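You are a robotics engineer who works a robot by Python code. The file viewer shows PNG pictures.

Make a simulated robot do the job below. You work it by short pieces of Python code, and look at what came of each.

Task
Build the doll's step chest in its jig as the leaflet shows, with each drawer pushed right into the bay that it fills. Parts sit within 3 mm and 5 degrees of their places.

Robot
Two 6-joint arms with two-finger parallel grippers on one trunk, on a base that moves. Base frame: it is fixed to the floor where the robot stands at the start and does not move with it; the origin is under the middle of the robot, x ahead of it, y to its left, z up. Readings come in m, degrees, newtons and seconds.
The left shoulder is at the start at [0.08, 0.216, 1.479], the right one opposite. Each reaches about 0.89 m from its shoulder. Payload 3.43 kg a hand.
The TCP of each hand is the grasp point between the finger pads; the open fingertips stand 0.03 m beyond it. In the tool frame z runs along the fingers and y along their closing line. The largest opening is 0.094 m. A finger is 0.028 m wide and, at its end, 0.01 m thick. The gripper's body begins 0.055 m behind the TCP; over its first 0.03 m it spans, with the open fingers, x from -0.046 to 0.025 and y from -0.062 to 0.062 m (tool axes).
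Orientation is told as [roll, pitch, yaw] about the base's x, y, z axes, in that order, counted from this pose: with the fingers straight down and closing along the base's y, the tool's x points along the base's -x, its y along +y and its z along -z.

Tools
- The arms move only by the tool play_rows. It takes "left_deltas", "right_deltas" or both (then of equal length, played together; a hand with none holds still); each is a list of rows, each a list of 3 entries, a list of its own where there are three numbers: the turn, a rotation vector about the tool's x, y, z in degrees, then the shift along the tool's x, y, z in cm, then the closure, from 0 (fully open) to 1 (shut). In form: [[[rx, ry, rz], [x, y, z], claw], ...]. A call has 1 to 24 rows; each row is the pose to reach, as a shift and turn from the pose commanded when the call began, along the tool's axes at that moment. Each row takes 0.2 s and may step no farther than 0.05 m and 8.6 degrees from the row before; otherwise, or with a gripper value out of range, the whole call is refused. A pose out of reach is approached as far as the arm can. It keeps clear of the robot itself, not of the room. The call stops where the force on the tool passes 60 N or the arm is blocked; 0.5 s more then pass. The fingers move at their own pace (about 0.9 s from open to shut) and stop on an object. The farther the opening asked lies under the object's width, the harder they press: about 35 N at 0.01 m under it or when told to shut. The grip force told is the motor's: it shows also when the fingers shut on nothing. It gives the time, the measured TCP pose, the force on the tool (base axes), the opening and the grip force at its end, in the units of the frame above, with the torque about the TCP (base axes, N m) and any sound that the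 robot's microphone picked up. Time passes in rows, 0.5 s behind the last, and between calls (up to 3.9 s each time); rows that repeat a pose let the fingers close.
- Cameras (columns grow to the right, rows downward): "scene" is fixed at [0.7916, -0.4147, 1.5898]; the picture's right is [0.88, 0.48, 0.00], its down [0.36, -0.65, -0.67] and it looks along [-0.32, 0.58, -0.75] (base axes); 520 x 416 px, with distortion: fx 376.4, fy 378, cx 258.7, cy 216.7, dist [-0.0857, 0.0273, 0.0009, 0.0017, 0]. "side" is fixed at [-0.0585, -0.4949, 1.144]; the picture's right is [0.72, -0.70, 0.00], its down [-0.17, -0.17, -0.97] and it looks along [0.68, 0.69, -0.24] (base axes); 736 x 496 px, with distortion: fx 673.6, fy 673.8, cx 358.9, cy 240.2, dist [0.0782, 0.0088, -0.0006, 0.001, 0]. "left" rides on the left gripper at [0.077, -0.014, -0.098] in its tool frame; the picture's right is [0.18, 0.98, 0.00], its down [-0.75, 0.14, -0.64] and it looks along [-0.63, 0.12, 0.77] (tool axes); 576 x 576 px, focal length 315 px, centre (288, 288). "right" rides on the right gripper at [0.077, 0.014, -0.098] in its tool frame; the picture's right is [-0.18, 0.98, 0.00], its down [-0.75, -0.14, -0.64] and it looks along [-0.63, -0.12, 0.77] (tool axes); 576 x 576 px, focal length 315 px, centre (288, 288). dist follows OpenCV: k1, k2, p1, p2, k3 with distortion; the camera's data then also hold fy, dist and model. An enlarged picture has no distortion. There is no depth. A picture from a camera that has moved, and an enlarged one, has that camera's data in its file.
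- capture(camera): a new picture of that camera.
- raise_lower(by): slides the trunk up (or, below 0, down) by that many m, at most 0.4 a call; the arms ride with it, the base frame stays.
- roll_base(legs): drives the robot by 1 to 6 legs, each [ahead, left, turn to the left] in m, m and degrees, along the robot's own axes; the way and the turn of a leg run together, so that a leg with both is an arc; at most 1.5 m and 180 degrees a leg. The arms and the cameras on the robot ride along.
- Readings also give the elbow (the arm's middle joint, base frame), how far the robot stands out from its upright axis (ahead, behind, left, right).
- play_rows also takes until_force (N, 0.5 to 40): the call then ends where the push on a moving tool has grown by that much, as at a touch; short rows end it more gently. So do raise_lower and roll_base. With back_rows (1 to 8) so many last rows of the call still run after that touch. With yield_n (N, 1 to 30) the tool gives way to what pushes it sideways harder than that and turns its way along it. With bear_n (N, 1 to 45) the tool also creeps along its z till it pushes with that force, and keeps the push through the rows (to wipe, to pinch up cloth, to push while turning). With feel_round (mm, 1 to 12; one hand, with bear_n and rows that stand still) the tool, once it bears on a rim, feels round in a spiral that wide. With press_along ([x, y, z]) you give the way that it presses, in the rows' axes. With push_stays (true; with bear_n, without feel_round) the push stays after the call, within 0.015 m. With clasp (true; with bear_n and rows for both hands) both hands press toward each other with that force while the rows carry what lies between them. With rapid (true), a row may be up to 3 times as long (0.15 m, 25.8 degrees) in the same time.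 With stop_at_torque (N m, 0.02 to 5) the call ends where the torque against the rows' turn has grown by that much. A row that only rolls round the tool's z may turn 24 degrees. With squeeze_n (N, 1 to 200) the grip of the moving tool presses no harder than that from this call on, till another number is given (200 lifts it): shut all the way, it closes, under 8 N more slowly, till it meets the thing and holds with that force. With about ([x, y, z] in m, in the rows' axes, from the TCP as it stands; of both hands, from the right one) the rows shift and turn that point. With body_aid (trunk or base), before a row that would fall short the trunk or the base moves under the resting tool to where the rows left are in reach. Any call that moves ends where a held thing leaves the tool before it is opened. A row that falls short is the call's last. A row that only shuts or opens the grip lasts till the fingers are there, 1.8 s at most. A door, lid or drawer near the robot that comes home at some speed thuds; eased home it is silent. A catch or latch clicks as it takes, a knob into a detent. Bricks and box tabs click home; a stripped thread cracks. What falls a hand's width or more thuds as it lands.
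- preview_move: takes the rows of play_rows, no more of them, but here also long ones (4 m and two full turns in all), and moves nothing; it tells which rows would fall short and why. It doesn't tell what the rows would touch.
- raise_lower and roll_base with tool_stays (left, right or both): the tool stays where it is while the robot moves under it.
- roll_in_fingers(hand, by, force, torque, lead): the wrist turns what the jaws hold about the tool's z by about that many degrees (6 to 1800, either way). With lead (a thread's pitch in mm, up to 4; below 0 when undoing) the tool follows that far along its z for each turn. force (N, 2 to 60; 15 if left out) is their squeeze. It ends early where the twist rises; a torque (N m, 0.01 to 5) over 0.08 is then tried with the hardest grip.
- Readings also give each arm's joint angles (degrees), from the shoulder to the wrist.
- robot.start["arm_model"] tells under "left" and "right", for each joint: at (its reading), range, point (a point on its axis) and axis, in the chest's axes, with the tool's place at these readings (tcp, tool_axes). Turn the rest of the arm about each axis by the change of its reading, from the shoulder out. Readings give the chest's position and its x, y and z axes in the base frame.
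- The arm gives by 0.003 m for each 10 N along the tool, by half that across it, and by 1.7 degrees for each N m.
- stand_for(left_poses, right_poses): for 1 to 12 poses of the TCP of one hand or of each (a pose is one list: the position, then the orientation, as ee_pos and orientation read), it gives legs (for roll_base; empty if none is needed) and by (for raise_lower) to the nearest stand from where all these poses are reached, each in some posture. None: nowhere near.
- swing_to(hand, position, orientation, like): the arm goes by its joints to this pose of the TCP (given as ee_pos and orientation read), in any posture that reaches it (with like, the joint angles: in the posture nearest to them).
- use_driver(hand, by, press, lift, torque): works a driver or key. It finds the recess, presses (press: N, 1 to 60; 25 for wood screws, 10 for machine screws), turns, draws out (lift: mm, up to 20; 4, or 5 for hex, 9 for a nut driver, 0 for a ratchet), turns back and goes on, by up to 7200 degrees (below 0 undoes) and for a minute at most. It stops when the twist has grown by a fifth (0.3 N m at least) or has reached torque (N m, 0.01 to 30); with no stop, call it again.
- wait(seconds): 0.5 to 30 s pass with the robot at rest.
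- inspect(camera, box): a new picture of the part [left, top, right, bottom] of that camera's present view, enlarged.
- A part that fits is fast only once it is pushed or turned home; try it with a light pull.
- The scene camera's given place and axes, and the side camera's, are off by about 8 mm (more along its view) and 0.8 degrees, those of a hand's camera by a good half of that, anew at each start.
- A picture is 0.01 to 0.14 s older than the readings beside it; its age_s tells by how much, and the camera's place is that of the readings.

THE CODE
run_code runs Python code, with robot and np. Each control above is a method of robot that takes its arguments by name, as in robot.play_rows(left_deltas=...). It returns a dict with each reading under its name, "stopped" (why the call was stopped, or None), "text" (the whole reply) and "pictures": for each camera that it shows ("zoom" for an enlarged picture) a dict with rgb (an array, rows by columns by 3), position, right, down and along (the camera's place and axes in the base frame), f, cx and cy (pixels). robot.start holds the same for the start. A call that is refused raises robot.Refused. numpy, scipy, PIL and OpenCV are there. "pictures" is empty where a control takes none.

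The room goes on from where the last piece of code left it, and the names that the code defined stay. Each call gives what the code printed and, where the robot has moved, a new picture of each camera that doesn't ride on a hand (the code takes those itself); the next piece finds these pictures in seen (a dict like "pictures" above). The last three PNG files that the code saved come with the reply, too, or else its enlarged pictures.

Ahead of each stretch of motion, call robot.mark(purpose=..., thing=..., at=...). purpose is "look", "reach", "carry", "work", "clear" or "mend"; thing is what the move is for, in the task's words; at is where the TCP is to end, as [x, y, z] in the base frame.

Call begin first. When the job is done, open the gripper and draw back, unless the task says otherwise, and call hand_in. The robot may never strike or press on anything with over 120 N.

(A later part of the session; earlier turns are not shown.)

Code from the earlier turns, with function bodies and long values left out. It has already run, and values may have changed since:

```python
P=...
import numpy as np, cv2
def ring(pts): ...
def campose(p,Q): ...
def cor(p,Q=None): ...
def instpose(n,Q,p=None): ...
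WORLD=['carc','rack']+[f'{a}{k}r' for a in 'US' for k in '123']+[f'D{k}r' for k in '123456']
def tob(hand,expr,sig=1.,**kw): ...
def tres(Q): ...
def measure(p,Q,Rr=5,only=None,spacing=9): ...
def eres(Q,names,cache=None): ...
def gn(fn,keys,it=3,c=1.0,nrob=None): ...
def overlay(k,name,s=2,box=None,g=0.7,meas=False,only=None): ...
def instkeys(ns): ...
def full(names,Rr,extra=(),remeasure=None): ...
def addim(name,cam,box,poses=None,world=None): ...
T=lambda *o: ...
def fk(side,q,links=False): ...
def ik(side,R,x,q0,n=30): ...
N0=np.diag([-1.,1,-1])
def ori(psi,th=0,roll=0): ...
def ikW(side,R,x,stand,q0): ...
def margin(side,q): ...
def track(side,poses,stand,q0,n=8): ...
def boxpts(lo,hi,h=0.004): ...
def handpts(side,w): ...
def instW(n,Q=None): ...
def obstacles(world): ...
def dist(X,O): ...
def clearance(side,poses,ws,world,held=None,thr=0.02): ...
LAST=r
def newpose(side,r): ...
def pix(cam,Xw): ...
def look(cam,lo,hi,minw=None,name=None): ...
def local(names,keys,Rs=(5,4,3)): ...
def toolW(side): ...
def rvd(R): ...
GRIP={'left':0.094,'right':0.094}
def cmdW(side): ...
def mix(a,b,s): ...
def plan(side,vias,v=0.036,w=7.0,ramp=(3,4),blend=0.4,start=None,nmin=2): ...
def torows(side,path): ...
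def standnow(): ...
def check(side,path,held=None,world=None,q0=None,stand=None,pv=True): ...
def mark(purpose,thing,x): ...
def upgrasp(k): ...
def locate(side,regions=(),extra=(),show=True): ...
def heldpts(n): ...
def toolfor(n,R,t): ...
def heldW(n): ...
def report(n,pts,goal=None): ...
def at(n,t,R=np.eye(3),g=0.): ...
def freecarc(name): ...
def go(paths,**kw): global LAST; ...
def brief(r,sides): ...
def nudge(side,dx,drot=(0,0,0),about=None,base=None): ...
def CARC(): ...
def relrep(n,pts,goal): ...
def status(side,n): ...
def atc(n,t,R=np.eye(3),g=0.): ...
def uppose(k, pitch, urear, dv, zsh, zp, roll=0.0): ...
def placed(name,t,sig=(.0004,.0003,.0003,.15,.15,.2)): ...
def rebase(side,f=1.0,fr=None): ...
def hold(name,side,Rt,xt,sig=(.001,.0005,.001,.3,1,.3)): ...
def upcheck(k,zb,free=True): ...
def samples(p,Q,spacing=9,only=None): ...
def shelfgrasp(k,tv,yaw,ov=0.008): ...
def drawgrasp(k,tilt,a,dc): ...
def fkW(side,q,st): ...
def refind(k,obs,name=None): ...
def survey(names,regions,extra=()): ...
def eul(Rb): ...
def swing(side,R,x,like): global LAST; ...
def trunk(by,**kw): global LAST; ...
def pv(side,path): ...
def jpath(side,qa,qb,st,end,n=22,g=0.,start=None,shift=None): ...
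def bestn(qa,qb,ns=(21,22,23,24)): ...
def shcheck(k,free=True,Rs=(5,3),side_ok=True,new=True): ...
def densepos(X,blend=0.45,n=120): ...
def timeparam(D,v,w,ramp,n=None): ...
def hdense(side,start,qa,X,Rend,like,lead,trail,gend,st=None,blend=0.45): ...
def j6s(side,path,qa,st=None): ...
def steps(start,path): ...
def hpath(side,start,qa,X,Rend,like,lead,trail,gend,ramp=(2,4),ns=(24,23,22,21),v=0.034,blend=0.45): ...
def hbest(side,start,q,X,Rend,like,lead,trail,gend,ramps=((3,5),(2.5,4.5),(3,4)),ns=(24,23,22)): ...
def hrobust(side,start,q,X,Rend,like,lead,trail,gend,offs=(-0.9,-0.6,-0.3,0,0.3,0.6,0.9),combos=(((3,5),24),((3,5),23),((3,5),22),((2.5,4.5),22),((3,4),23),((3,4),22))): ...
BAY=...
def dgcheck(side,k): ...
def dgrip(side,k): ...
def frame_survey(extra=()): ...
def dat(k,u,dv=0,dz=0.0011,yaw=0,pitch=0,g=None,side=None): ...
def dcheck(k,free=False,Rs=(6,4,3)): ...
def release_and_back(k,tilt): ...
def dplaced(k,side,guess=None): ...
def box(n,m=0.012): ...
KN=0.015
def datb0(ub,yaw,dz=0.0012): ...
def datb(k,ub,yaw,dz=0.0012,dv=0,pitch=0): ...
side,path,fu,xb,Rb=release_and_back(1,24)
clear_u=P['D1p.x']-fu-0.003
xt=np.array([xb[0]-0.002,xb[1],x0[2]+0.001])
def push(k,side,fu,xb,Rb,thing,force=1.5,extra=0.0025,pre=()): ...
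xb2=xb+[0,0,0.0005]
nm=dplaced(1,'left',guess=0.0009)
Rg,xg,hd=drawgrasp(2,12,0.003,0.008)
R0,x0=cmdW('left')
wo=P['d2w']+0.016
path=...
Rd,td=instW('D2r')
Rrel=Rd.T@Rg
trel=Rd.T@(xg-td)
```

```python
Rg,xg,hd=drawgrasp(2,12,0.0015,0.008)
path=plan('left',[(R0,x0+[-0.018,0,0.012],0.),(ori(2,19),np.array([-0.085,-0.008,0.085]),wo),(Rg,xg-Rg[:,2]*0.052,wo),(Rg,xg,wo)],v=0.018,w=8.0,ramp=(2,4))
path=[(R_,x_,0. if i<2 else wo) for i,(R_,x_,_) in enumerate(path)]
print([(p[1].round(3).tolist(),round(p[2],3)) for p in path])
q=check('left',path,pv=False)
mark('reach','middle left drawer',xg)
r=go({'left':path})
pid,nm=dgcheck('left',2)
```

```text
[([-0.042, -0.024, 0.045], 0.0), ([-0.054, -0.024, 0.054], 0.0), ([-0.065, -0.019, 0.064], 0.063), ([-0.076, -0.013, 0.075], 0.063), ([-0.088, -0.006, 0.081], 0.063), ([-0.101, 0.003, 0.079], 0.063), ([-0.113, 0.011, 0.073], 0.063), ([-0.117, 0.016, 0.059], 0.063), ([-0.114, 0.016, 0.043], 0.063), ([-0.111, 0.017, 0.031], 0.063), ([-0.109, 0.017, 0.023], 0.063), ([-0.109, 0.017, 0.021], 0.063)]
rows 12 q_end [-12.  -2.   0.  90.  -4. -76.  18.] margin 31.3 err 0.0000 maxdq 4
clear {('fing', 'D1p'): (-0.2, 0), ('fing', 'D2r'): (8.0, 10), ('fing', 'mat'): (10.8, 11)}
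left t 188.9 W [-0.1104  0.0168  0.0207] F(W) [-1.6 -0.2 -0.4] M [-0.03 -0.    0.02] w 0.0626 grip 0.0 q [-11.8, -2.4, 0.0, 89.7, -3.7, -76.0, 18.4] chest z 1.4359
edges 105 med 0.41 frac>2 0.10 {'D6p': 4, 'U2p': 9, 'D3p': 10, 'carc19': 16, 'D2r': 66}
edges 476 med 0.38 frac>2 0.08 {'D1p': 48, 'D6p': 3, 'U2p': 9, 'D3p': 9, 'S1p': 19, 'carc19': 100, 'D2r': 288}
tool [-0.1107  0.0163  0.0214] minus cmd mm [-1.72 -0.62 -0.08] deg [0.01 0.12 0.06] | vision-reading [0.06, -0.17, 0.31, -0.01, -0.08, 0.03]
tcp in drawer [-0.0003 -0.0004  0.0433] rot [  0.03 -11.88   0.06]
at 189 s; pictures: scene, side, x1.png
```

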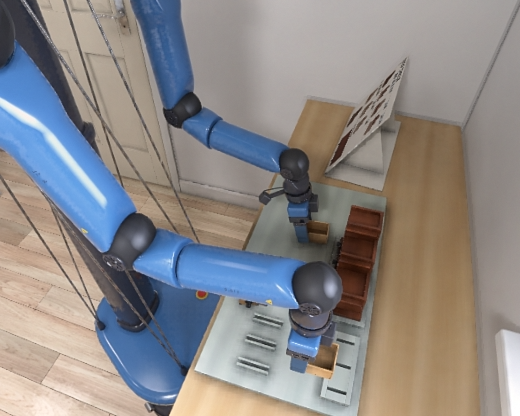

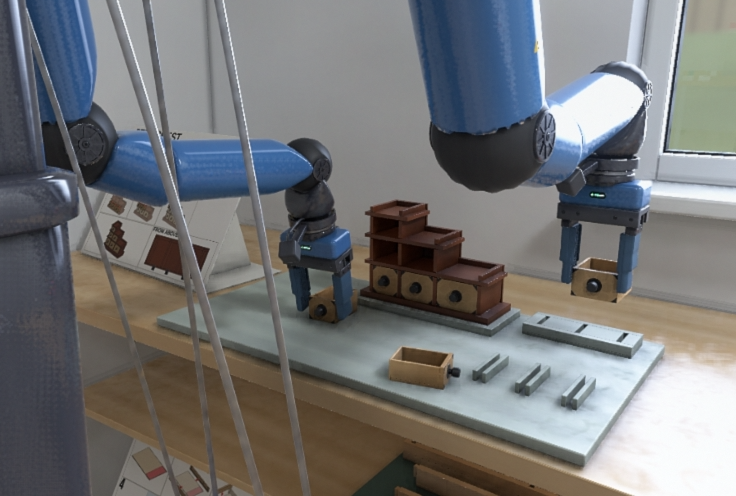

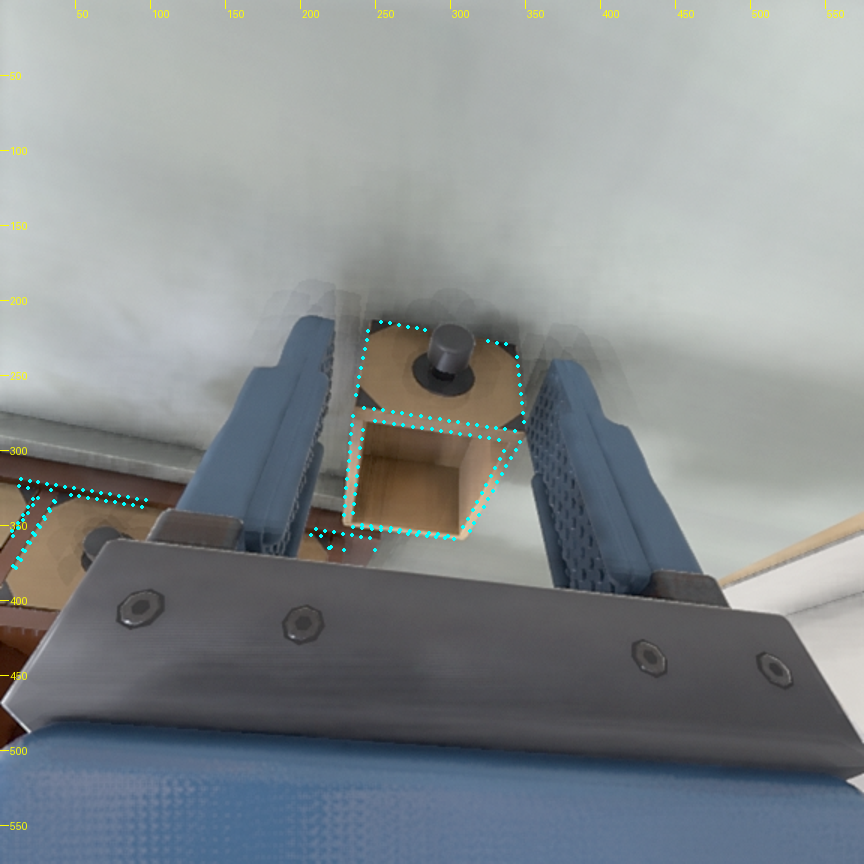

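```python
r=dgrip('left',2)
assert abs(r['left_width']-P['d2w'])<0.003
Rh,xh,gh=dat(2,-0.0765,dz=0.0010,pitch=-0.4);print(xh)
R0,x0=cmdW('left');g=GRIP['left']
path=plan('left',[(R0,x0+[0,0,0.03],g),(Rh,xh+[-0.022,0.004,-0.002],g),(Rh,xh,g)],v=0.022,w=7.0,ramp=(3,5))
q=check('left',path,held=heldpts('D2h'),pv=False)
mark('carry','middle left drawer',dat(2,-0.026)[1])
r=go({'left':path})
nm=dcheck(2);overlay(nm[0],'x1.png',1.5);overlay(nm[1],'x2.png',1.3)
```

```text
left t 189.9 W [-0.1102  0.0168  0.0204] F(W) [0.9 0.3 0.8] M [-0.02  0.01  0.01] w 0.0464 grip 22.9 q [-11.7, -2.4, 0.0, 89.6, -3.7, -76.0, 18.4] chest z 1.4359
[-0.0767 -0.0242  0.0959]
rows 9 q_end [-16.   3.   0.  97.  -3. -88.  16.] margin 26.9 err 0.0000 maxdq 3
clear {('held', 'mat'): (4.7, 0), ('held', 'U1p'): (7.4, 8), ('held', 'S1p'): (7.6, 8), ('held', 'carc19'): (7.7, 8), ('held', 'S2p'): (7.7, 8)}
left t 192.0 W [-0.0771 -0.025   0.0963] F(W) [-0.8  0.3 -0.1] M [ 0.01  0.03 -0.06] w 0.0464 grip 23.8 q [-16.3, 3.1, 0.0, 96.8, -3.3, -88.0, 16.5] chest z 1.4359
edges 209 med 0.47 frac>2 0.16 {'U2p': 20, 'D6p': 25, 'D3p': 6, 'S1p': 40, 'S2p': 17, 'U1p': 1, 'carc19': 35, 'U3p': 19, 'D2h': 46}
edges 1538 med 0.41 frac>2 0.08 {'D1p': 47, 'U2p': 74, 'D6p': 51, 'D3p': 52, 'S1p': 188, 'S2p': 203, 'S3p': 111, 'U1p': 146, 'carc19': 245, 'U3p': 42, 'D2h': 379}
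D2h in carcass: rot [-0.06  0.18  0.58] [-78.18  -0.51   1.9 ] [-78.07  -0.47   1.9 ] [-78.18  -1.21   2.11]
carcass [ 0.39 -0.08  0.03] [ 0.   -0.    0.03]
tool [-0.0774 -0.025   0.0956] minus cmd mm [-0.69 -0.74 -0.31] deg [-0.23 -0.    0.3 ] | in hand [0.66, -0.3, -1.6, -0.22, 0.58, -0.25]
at 192 s; pictures: scene, side, x1.png, x2.png
```

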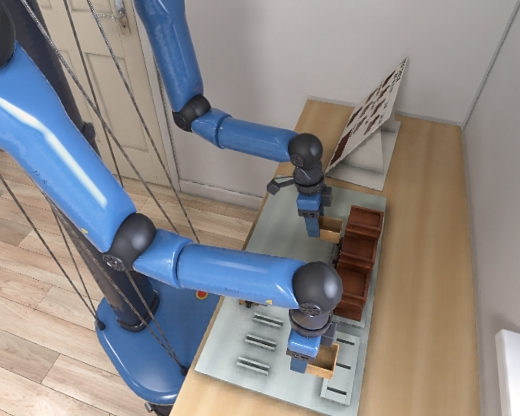

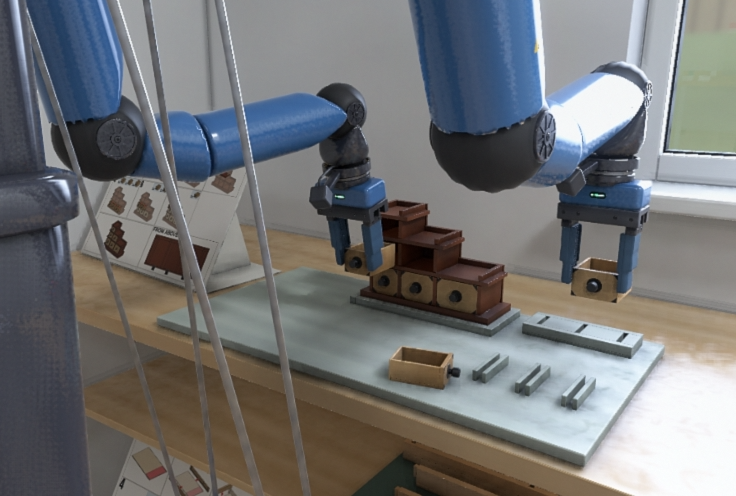

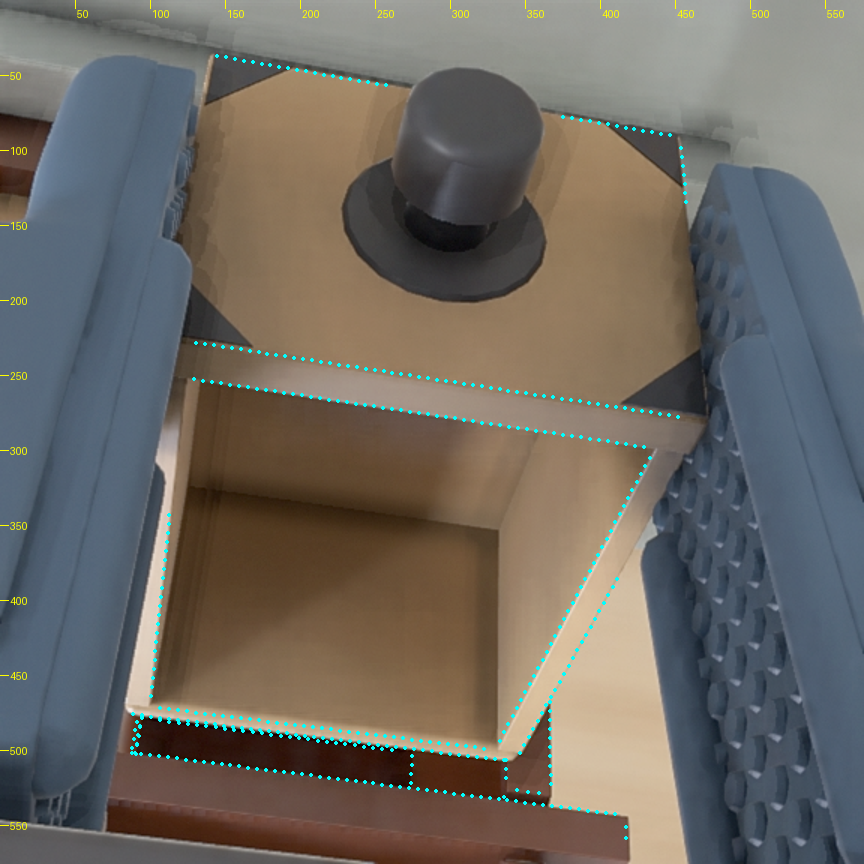

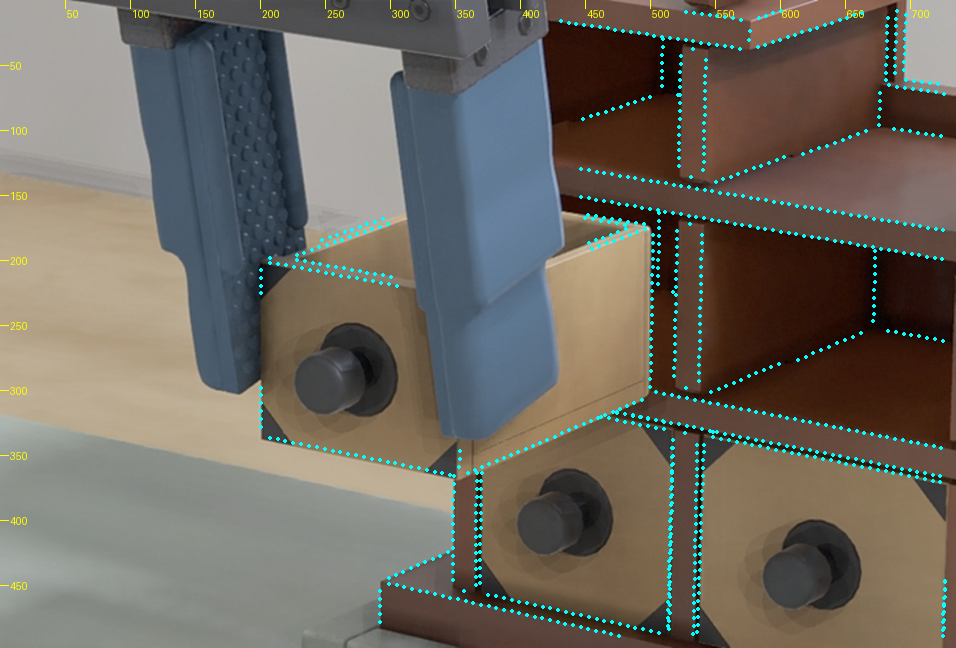

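```python
rebase('left',0.6)
UV=[-0.0765,-0.0745,-0.0722,-0.07,-0.068,-0.066,-0.063,-0.059,-0.0545,-0.05,-0.0455,-0.041,-0.0365,-0.032,-0.0285,-0.0265]
path=[dat(2,u,dz=np.interp(u,[-0.066,-0.03],[0.0012,0.0009]),pitch=0.0,yaw=0.05,dv=-0.0001) for u in UV]
print(clearance('left',[p[:2] for p in path[-1:]],P['d2w']+0.012,[w for w in WORLD if w!='D2h'],None,0.012))
print(((path[0][1]-cmdW('left')[1])*1000).round(2),rvd(path[0][0]@cmdW('left')[0].T))
r=go({'left':path},until_force=2.0)
nm=dcheck(2);overlay(nm[3],'x1.png',1.5);overlay(nm[1],'x2.png',1.3)
```

```text
{('fing', 'U1p'): (5.3, 0), ('fing', 'carc19'): (5.4, 0), ('fing', 'S2p'): (9.3, 0)}
[ 1.28  0.77 -1.03] [-0.0273 -0.1755 -0.4164]
left t 195.7 W [-0.0263 -0.0238  0.0935] F(W) [ 0.3 -0.9 -0.5] M [-0.02 -0.01 -0.02] w 0.0464 grip 23.9 q [-14.1, 10.8, 0.0, 87.1, -2.8, -85.8, 14.0] chest z 1.4359
edges 217 med 0.41 frac>2 0.11 {'D1p': 5, 'U2p': 32, 'D6p': 20, 'D3p': 16, 'S1p': 33, 'S2p': 34, 'U1p': 4, 'carc19': 40, 'U3p': 3, 'D2h': 30}
edges 1680 med 0.40 frac>2 0.07 {'D1p': 76, 'U2p': 153, 'D6p': 54, 'D3p': 81, 'S1p': 150, 'S2p': 304, 'S3p': 127, 'U1p': 157, 'carc19': 343, 'U3p': 4, 'D2h': 231}
D2h in carcass: rot [-0.17  0.89 -0.15] [-27.58  -0.2    0.11] [-27.03  -0.09   0.1 ] [-27.57  -0.01   1.18]
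carcass [ 0.39 -0.08  0.03] [ 0.   -0.    0.03]
tool [-0.0269 -0.024   0.0951] minus cmd mm [-1.09 -0.07  0.73] deg [-0.01  0.24  0.05] | in hand [0.57, -0.14, -1.12, -0.01, 1.23, -0.03]
at 196 s; pictures: scene, side, x1.png, x2.png
```

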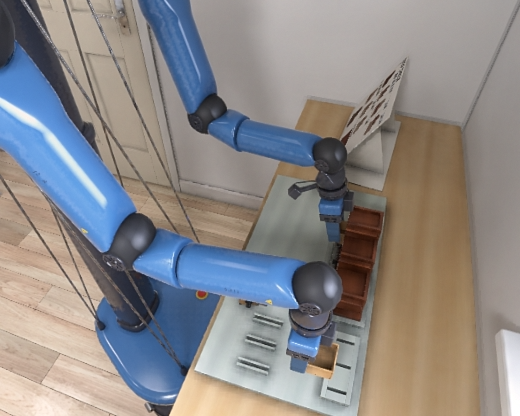

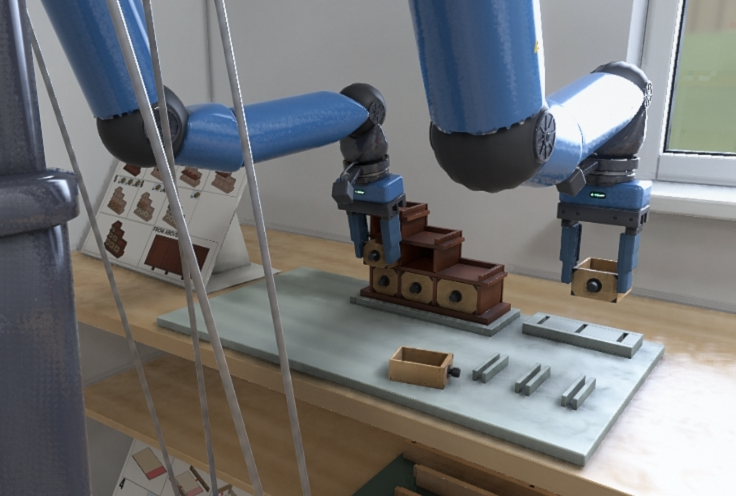

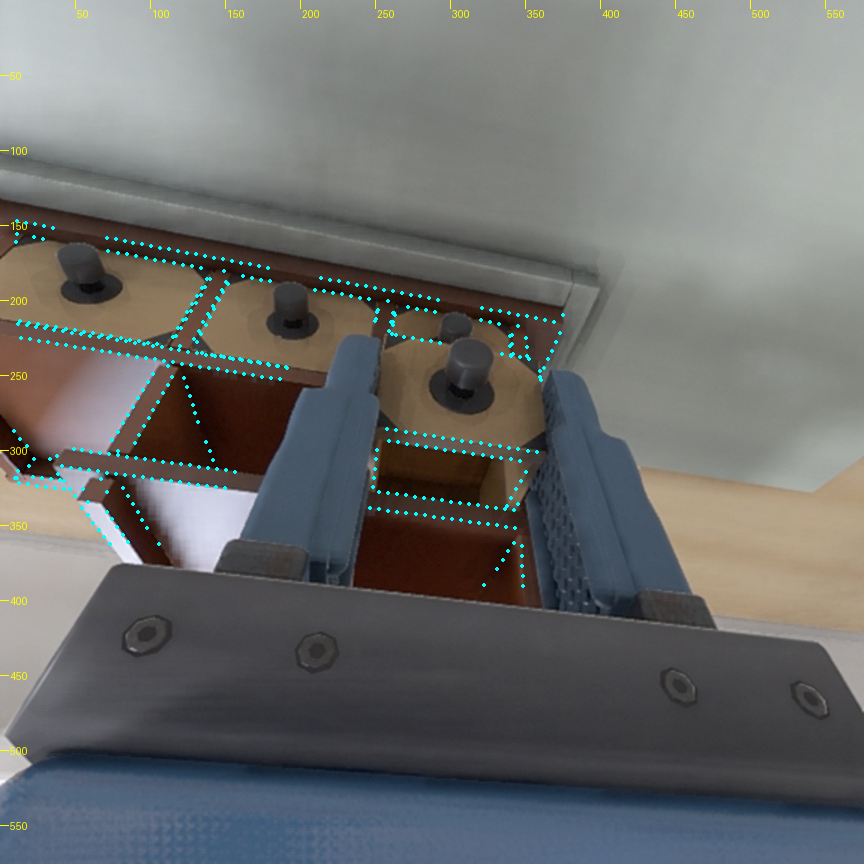

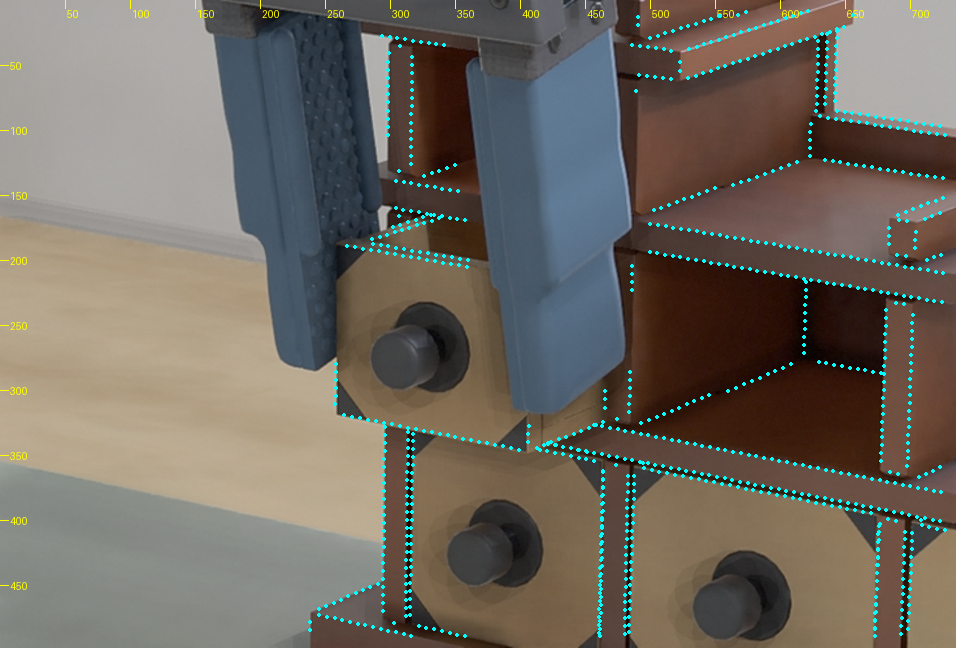

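```python
mark('clear','middle left drawer',(-0.066,BAY[2][0],0.094))
side,path,fu,xb,Rb=release_and_back(2,12)
print([(p[1].round(4).tolist(),round(p[2],3)) for p in path])
print(clearance('left',[p[:2] for p in path],P['d2w']+0.012,WORLD,None,0.012))
print(clearance('left',[(Rb,np.array([0.0033-KN-fu,xb[1],xb[2]]))],0.004,[w for w in WORLD if w!='D2p'],None,0.02))
r=go({side:path})
nm=dplaced(2,'left');overlay(nm[1],'x2.png',1.3)
```

```text
left t 196.5 W [-0.0263 -0.0243  0.0935] F(W) [-1.6 -0.5 -0.3] M [-0.03 -0.02  0.03] w 0.0584 grip 0.1 q [-14.2, 10.8, 0.0, 87.0, -2.8, -85.8, 14.1] chest z 1.4359
[([-0.0308, -0.0239, 0.0944], 0.059), ([-0.0429, -0.0239, 0.0943], 0.059), ([-0.0556, -0.024, 0.0941], 0.0), ([-0.0641, -0.0241, 0.0938], 0.0), ([-0.0665, -0.0242, 0.0937], 0.0), ([-0.0665, -0.0242, 0.0937], 0.0)]
{('fing', 'D2p'): (5.7, 1), ('fing', 'U1p'): (10.4, 0), ('fing', 'carc19'): (10.5, 0)}
{('fing', 'S2p'): (14.6, 0), ('fing', 'U1p'): (15.8, 0), ('fing', 'carc19'): (16.0, 0), ('body', 'U1p'): (17.0, 0), ('body', 'carc19'): (17.1, 0), ('fing', 'S1p'): (19.1, 0)}
left t 198.1 W [-0.0664 -0.0236  0.0923] F(W) [-0.2 -0.7  0.4] M [-0.05  0.01 -0.04] w 0.0002 grip 27.7 q [-15.7, 4.8, 0.0, 94.3, -3.2, -87.7, 15.4] chest z 1.4359
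edges 226 med 0.46 frac>2 0.13 {'D1p': 3, 'U2p': 23, 'D6p': 26, 'D3p': 21, 'S1p': 52, 'S2p': 18, 'U1p': 15, 'carc19': 39, 'D2p': 11, 'U3p': 18}
edges 1215 med 0.41 frac>2 0.06 {'D1p': 74, 'U2p': 89, 'D6p': 61, 'D3p': 110, 'S1p': 210, 'S2p': 149, 'U1p': 168, 'carc19': 176, 'D2p': 106, 'U3p': 30, 'S3p': 42}
D2p in carcass: rot [-0.05  0.25 -0.1 ] [-26.92   0.27   0.24] [-26.76   0.3    0.24]
tool [-0.0675 -0.0236  0.0927] minus cmd [-1.03  0.54 -1.  ]
at 198 s; pictures: scene, side, x2.png
```

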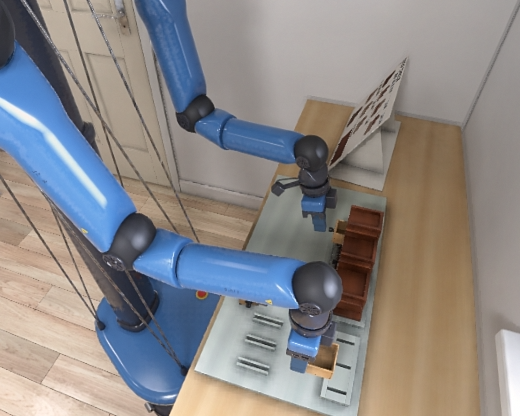

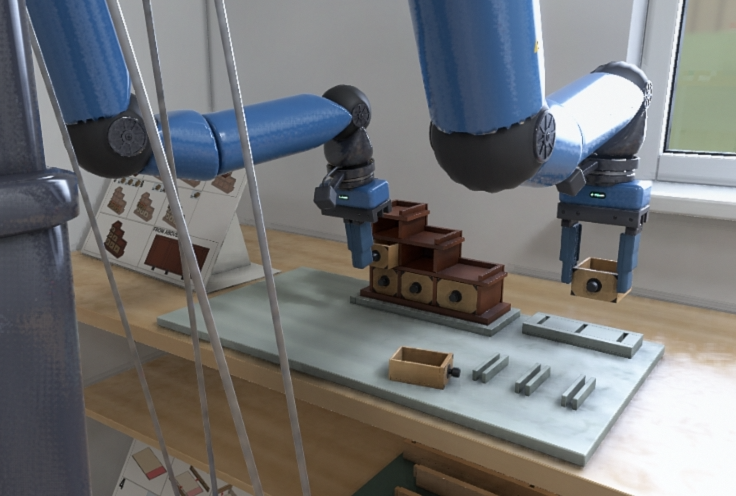

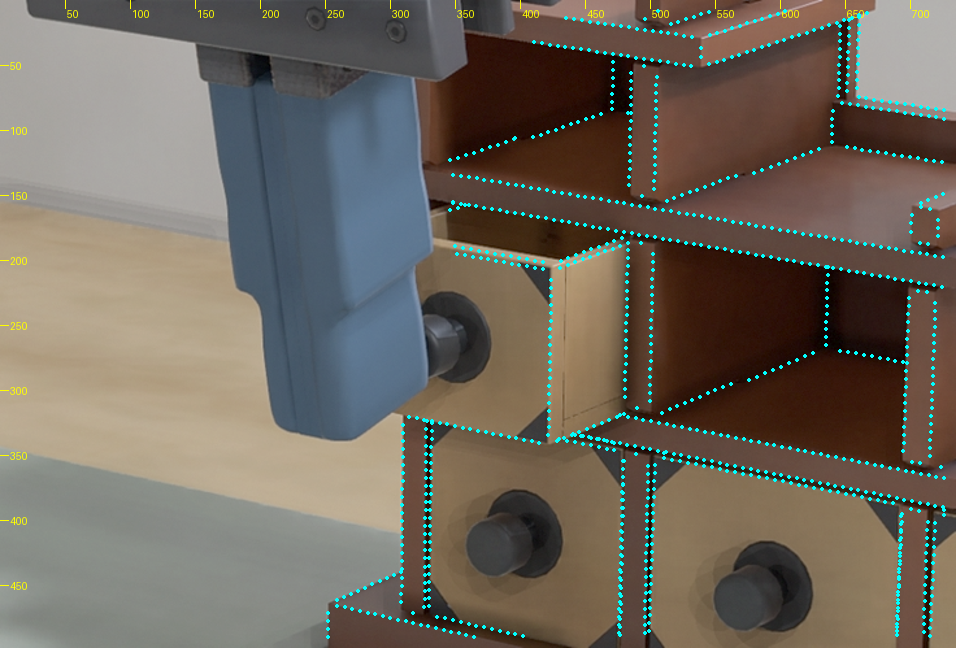

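```python
r=push(2,side,fu,xb,Rb,'middle left drawer',force=1.5,extra=0.002)
nm=dplaced(2,'left',guess=0.0009)
overlay(nm[0],'x1.png',1.5);overlay(nm[1],'x2.png',1.3)
```

```text
expected stop u -0.0331
left t 201.2 W [-0.033  -0.0246  0.0932] F(W) [-1.8 -0.6  0.9] M [0.05 0.03 0.01] w 0.0002 grip 27.5 q [-14.5, 10.2, 0.0, 87.6, -2.9, -86.4, 14.3] chest z 1.4359
NOTE ["stopped in row 13 (left hand): the force on the tool changed by as much as was asked; the commanded pose now lies on the row's line, as far along as the tool got"]
edges 232 med 0.50 frac>2 0.18 {'D1p': 7, 'U2p': 34, 'D6p': 23, 'D3p': 22, 'S1p': 50, 'S2p': 23, 'U1p': 28, 'carc19': 41, 'D2p': 4}
edges 1362 med 0.41 frac>2 0.08 {'D1p': 79, 'U2p': 125, 'D6p': 58, 'D3p': 96, 'S1p': 239, 'S2p': 201, 'U1p': 245, 'carc19': 210, 'D2p': 60, 'U3p': 4, 'S3p': 45}
D2p in carcass: rot [-0.05  0.11 -0.11] [0.61 0.04 0.25] [0.68 0.07 0.25]
tool [-0.0334 -0.0244  0.0932] minus cmd [-0.38 -0.23 -0.47]
at 201 s; pictures: scene, side, x1.png, x2.png
```

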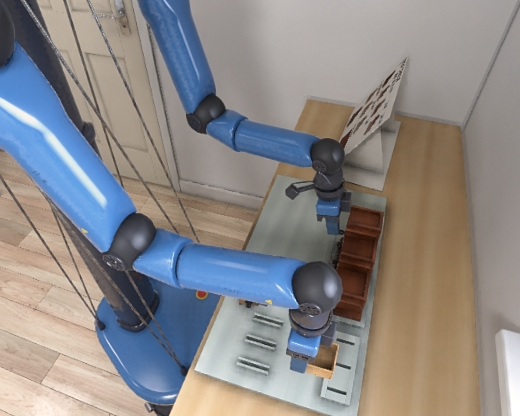

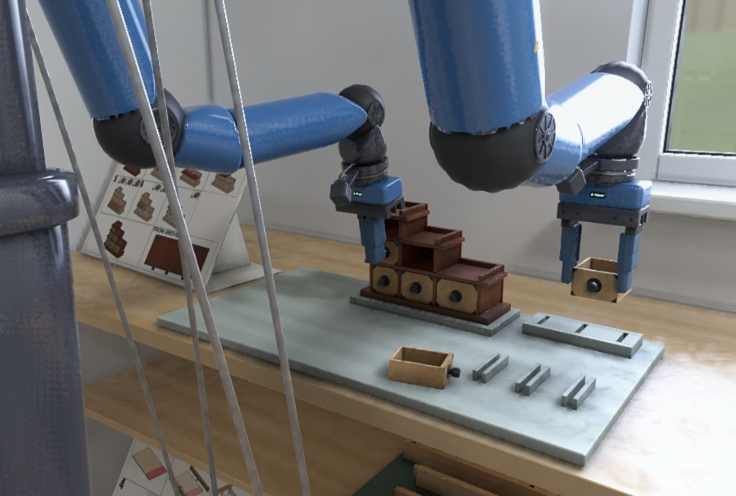

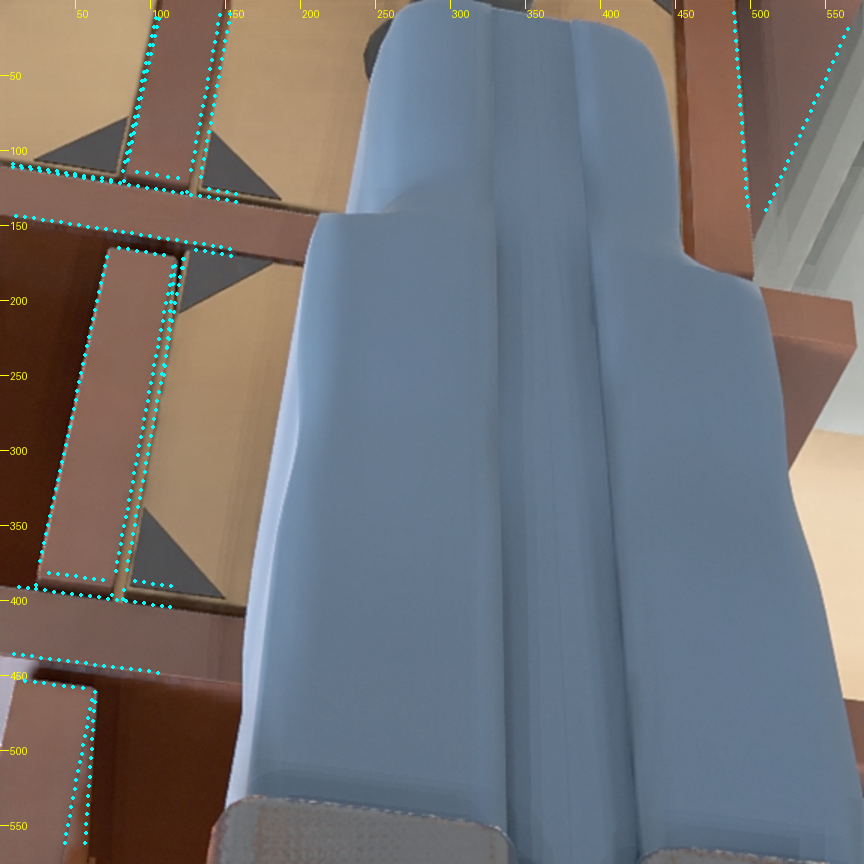

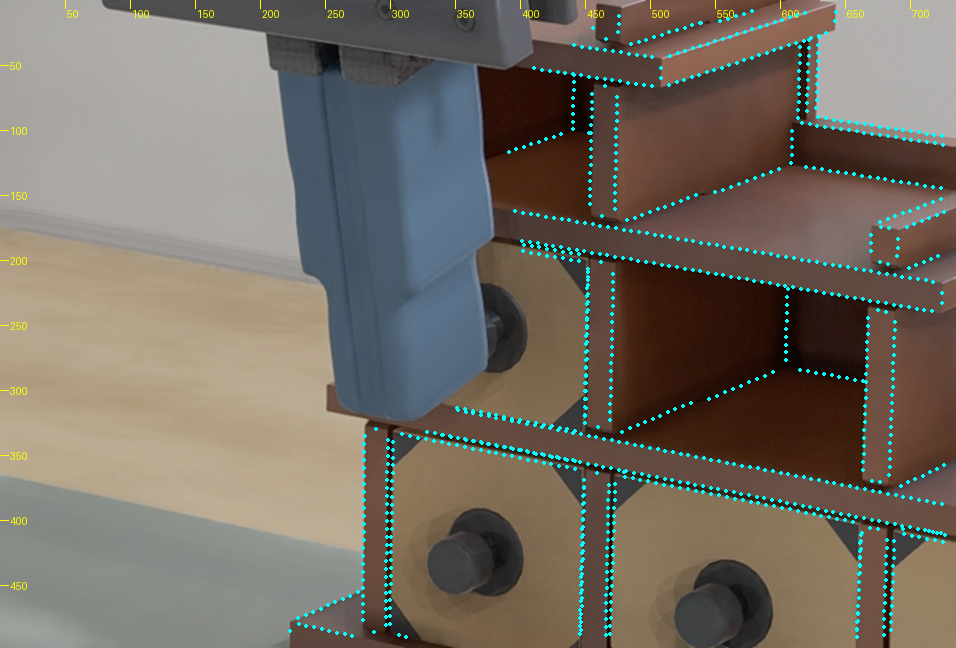

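```python
print({k:round(P[k],5) for k in P if k.startswith('D4h')})
pid=newpose('right',LAST);R,t=heldW('D4h');c=t+R@np.array([0.03,0,0.02])
nm=[look('right',c-[0.04,0.04,0.02],c+[0.04,0.04,0.02]),look('side',c-[0.04,0.04,0.02],c+[0.04,0.04,0.02])]
local([pid]+nm,instkeys([pid,'D4h']),(6,4,3));overlay(nm[0],'x1.png',1.2)
print({k:round(P[k],5) for k in P if k.startswith('D4h')})
Rh,xh,gh=dat(4,-0.0775,dz=0.0008);print(xh,rvd(Rh@N0.T))
for u in(-0.029,-0.026): print(u,clearance('right',[dat(4,u)[:2]],P['d4w']+0.012,[w for w in WORLD if w!='D4h'],None,0.015))
RL,xL=cmdW('left');xpark=np.array([-0.16,0.16,0.15])
pl=plan('left',[(RL,xL+[-0.035,0.002,0.004],0.),(RL,np.array([-0.13,0.06,0.13]),0.06),(RL,xpark,0.094)],v=0.034,ramp=(2,4))
pr=plan('right',[(Rh,np.array([-0.095,-0.24,0.112]),gh),(Rh,xh+[-0.022,-0.008,0.002],gh),(Rh,xh,gh)],v=0.032,ramp=(4,6))
check('left',pl,pv=False);check('right',pr,held=heldpts('D4h'),pv=False)
n=max(len(pl),len(pr));print([round(float(np.linalg.norm(pl[min(i,len(pl)-1)][1]-pr[min(i,len(pr)-1)][1])),2) for i in range(n)])
```

```text
{'D4h.x': 0.00498, 'D4h.y': 1e-05, 'D4h.z': 0.04611, 'D4h.rx': -0.01982, 'D4h.ry': 0.78489, 'D4h.rz': 0.01245}
edges 293 med 0.49 frac>2 0.11 {'D6p': 4, 'S1p': 17, 'carc19': 29, 'U3p': 14, 'D4h': 229}
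{'D4h.x': 0.00493, 'D4h.y': -5e-05, 'D4h.z': 0.04601, 'D4h.rx': 0.13571, 'D4h.ry': 0.60003, 'D4h.rz': -0.09282}
[-0.0726 -0.083   0.0985] [ 0.138  -0.6004 -0.0616]
-0.029 {('fing', 'D2p'): (7.4, 0), ('fing', 'S2p'): (8.1, 0), ('fing', 'U1p'): (8.2, 0), ('fing', 'S3p'): (8.5, 0), ('fing', 'U2p'): (8.8, 0), ('body', 'U1p'): (13.7, 0)}
-0.026 {('fing', 'S2p'): (5.1, 0), ('fing', 'U1p'): (5.2, 0), ('fing', 'S3p'): (5.5, 0), ('fing', 'U2p'): (5.8, 0), ('fing', 'D2p'): (7.3, 0), ('body', 'U1p'): (13.7, 0)}
rows 10 q_end [ 16.  -9.   0. 119.   3. -99. -15.] margin 16.1 err 0.0000 maxdq 6
clear {('fing', 'D2p'): (7.6, 0)}
rows 14 q_end [-33.  22.   0.  73.  -0. -94.  33.] margin 13.1 err 0.0000 maxdq 4
clear {('held', 'U1p'): (8.3, 13), ('held', 'S2p'): (8.6, 13), ('held', 'S1p'): (8.7, 13), ('held', 'U2p'): (8.8, 13), ('held', 'D2p'): (11.6, 13)}
[0.33, 0.33, 0.33, 0.33, 0.33, 0.33, 0.33, 0.33, 0.31, 0.29, 0.27, 0.26, 0.26, 0.26]
at 201 s; pictures: x1.png
```

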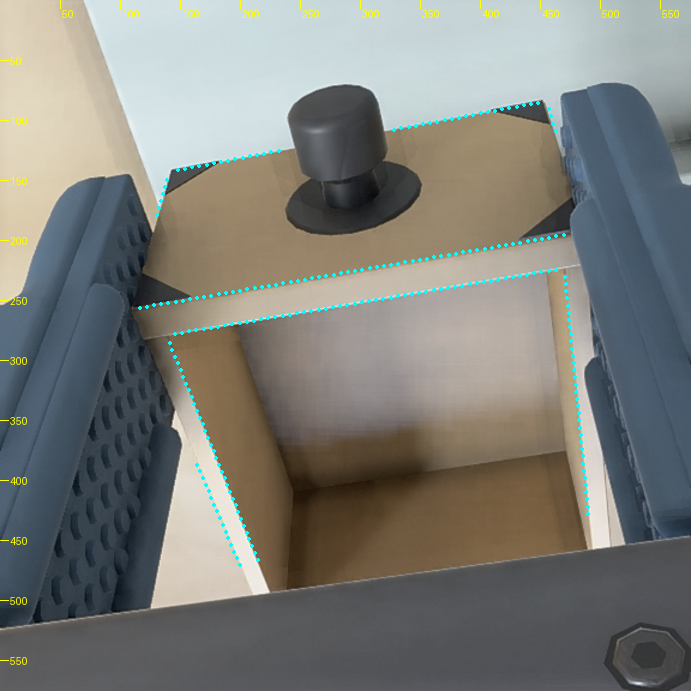

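```python
mark('carry','middle right drawer',dat(4,-0.0265)[1])
r=go({'left':pl,'right':pr})
nm=dcheck(4);overlay(nm[0],'x1.png',1.5);overlay(nm[1],'x2.png',1.3);overlay(nm[3],'x3.png',1.5)
```

```text
left t 204.3 W [-0.1612  0.16    0.1495] F(W) [ 0.7 -0.5  0.8] M [-0.03  0.01 -0.01] w 0.0928 grip 0.1 q [15.8, -9.3, 0.0, 119.8, 3.0, -98.8, -15.0] chest z 1.4359
right t 204.3 W [-0.0741 -0.0822  0.0994] F(W) [-0.4 -0.2  0.1] M [-0.02  0.    0.01] w 0.0564 grip 22.6 q [-33.4, 21.5, 0.0, 73.6, -0.1, -94.7, 33.1] chest z 1.4359
edges 55 med 0.44 frac>2 0.02 {'D6p': 1, 'S1p': 2, 'carc19': 5, 'D5r': 7, 'D4h': 40}
edges 1365 med 0.37 frac>2 0.07 {'D1p': 33, 'D6p': 44, 'U2p': 183, 'D3p': 51, 'S1p': 126, 'S2p': 173, 'U1p': 91, 'carc19': 200, 'D2p': 6, 'S3p': 41, 'D5r': 23, 'D4h': 394}
D4h in carcass: rot [-0.02  0.38  0.47] [-79.69   1.15   2.08] [-79.46   1.16   2.08] [-79.69   0.58   2.54]
carcass [ 0.39 -0.08  0.03] [ 0.   -0.    0.03]
tool [-0.0745 -0.0823  0.1002] minus cmd mm [-1.87  0.78  1.76] deg [-0.01  0.34  0.29] | in hand [-0.05, -0.52, -0.64, 0.14, 0.64, -0.27]
at 204 s; pictures: scene, side, x1.png, x2.png, x3.png
```

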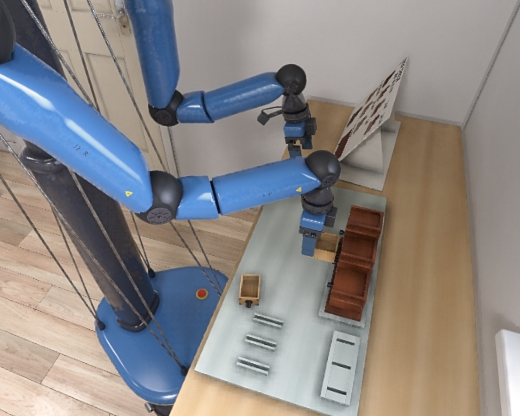

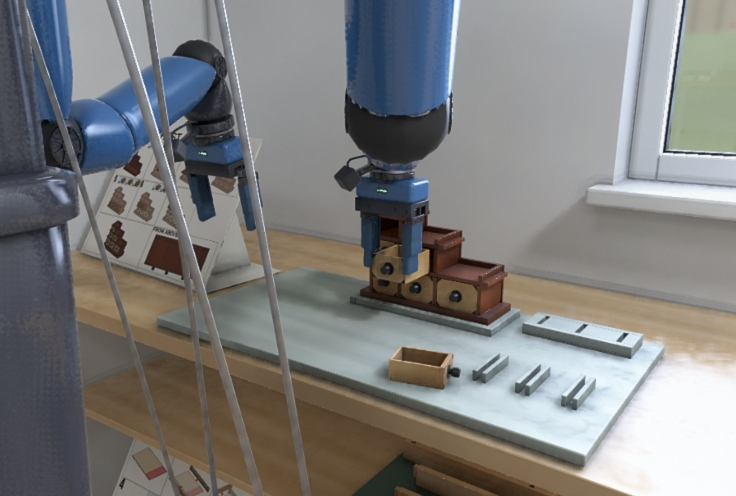

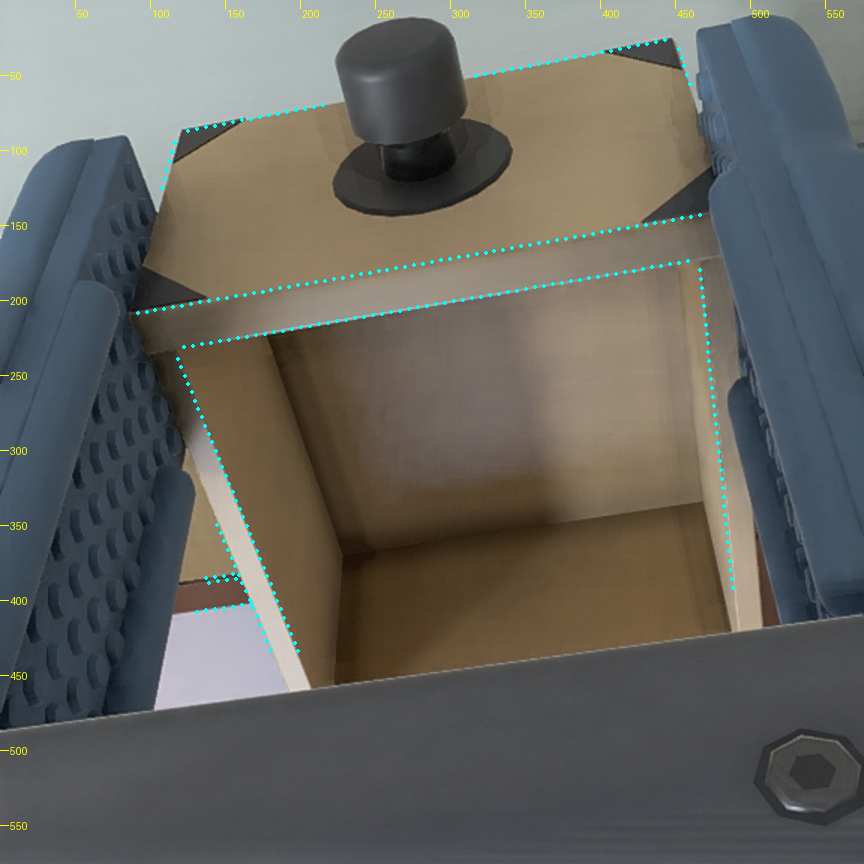

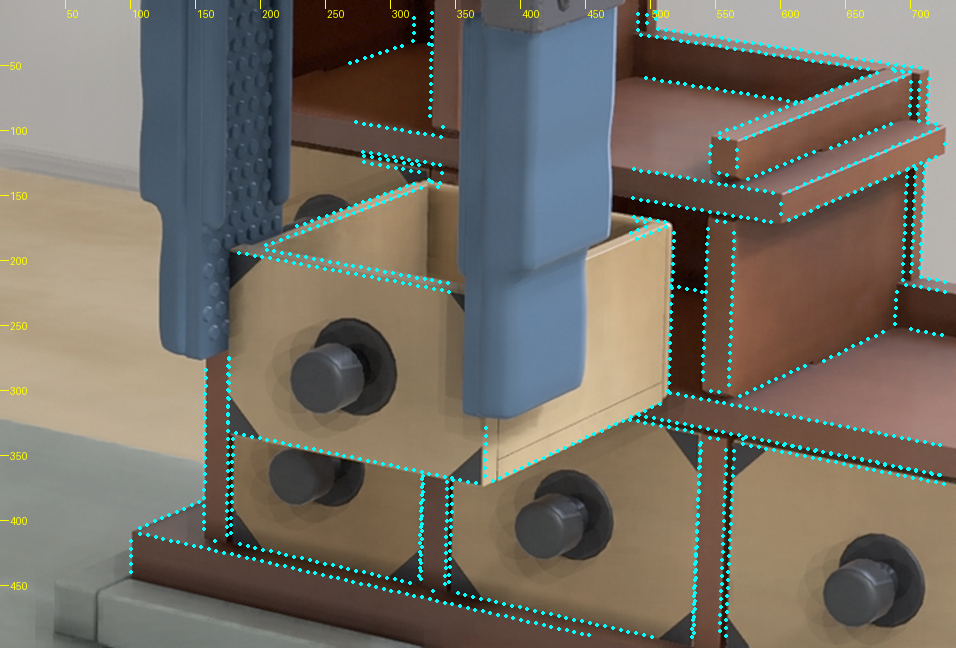

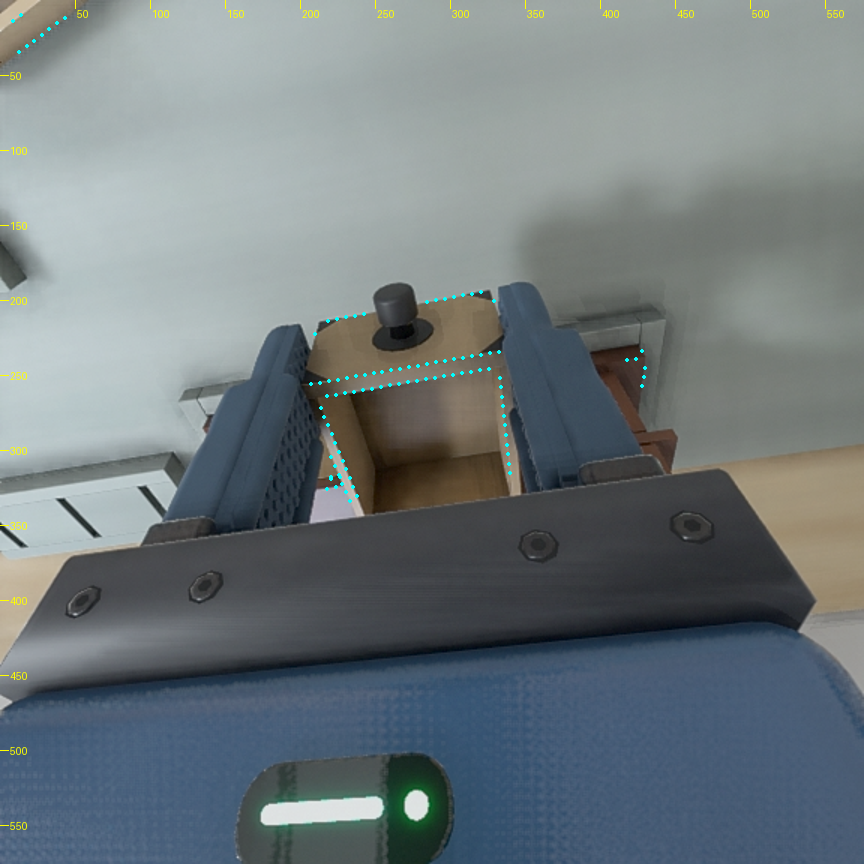

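```python
rebase('right',0.75)
UV=[-0.0775,-0.075,-0.0724,-0.07,-0.068,-0.066,-0.063,-0.059,-0.0545,-0.05,-0.0455,-0.041,-0.0365,-0.032,-0.0285,-0.0265]
path=[dat(4,u,dz=np.interp(u,[-0.066,-0.03],[0.0010,0.0008]),pitch=0.0,yaw=-0.05,dv=-0.0001) for u in UV]
print(((path[0][1]-cmdW('right')[1])*1000).round(2),rvd(path[0][0]@cmdW('right')[0].T))
r=go({'right':path},until_force=2.0)
nm=dcheck(4);overlay(nm[3],'x1.png',1.5);overlay(nm[1],'x2.png',1.3)
```

```text
[ 1.41 -0.54 -1.07] [ 0.0118 -0.2943 -0.4488]
right t 208.0 W [-0.0213 -0.0844  0.0978] F(W) [ 0.2 -1.1 -1. ] M [-0.   -0.02  0.01] w 0.0564 grip 22.5 q [-30.2, 29.7, 0.0, 60.2, -0.2, -89.1, 30.4] chest z 1.4359
edges 72 med 0.32 frac>2 0.07 {'D6p': 8, 'S1p': 11, 'S2p': 6, 'carc19': 17, 'U3p': 13, 'D4h': 17}
edges 1159 med 0.45 frac>2 0.11 {'D1p': 63, 'U2p': 138, 'D6p': 65, 'D3p': 39, 'S1p': 132, 'S2p': 158, 'U1p': 72, 'carc19': 244, 'D2p': 6, 'U3p': 30, 'S3p': 42, 'D4h': 170}
D4h in carcass: rot [ 0.26  0.26 -0.26] [-26.73  -0.84   0.62] [-26.57  -1.     0.62] [-26.73  -0.53   0.93]
carcass [ 0.39 -0.08  0.03] [ 0.   -0.    0.03]
tool [-0.0218 -0.0836  0.0986] minus cmd mm [-0.17 -0.61  0.04] deg [ 0.11 -0.21 -0.02] | in hand [0.18, -0.43, -0.75, -0.02, 1.11, -0.08]
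at 208 s; pictures: scene, side, x1.png, x2.png
```

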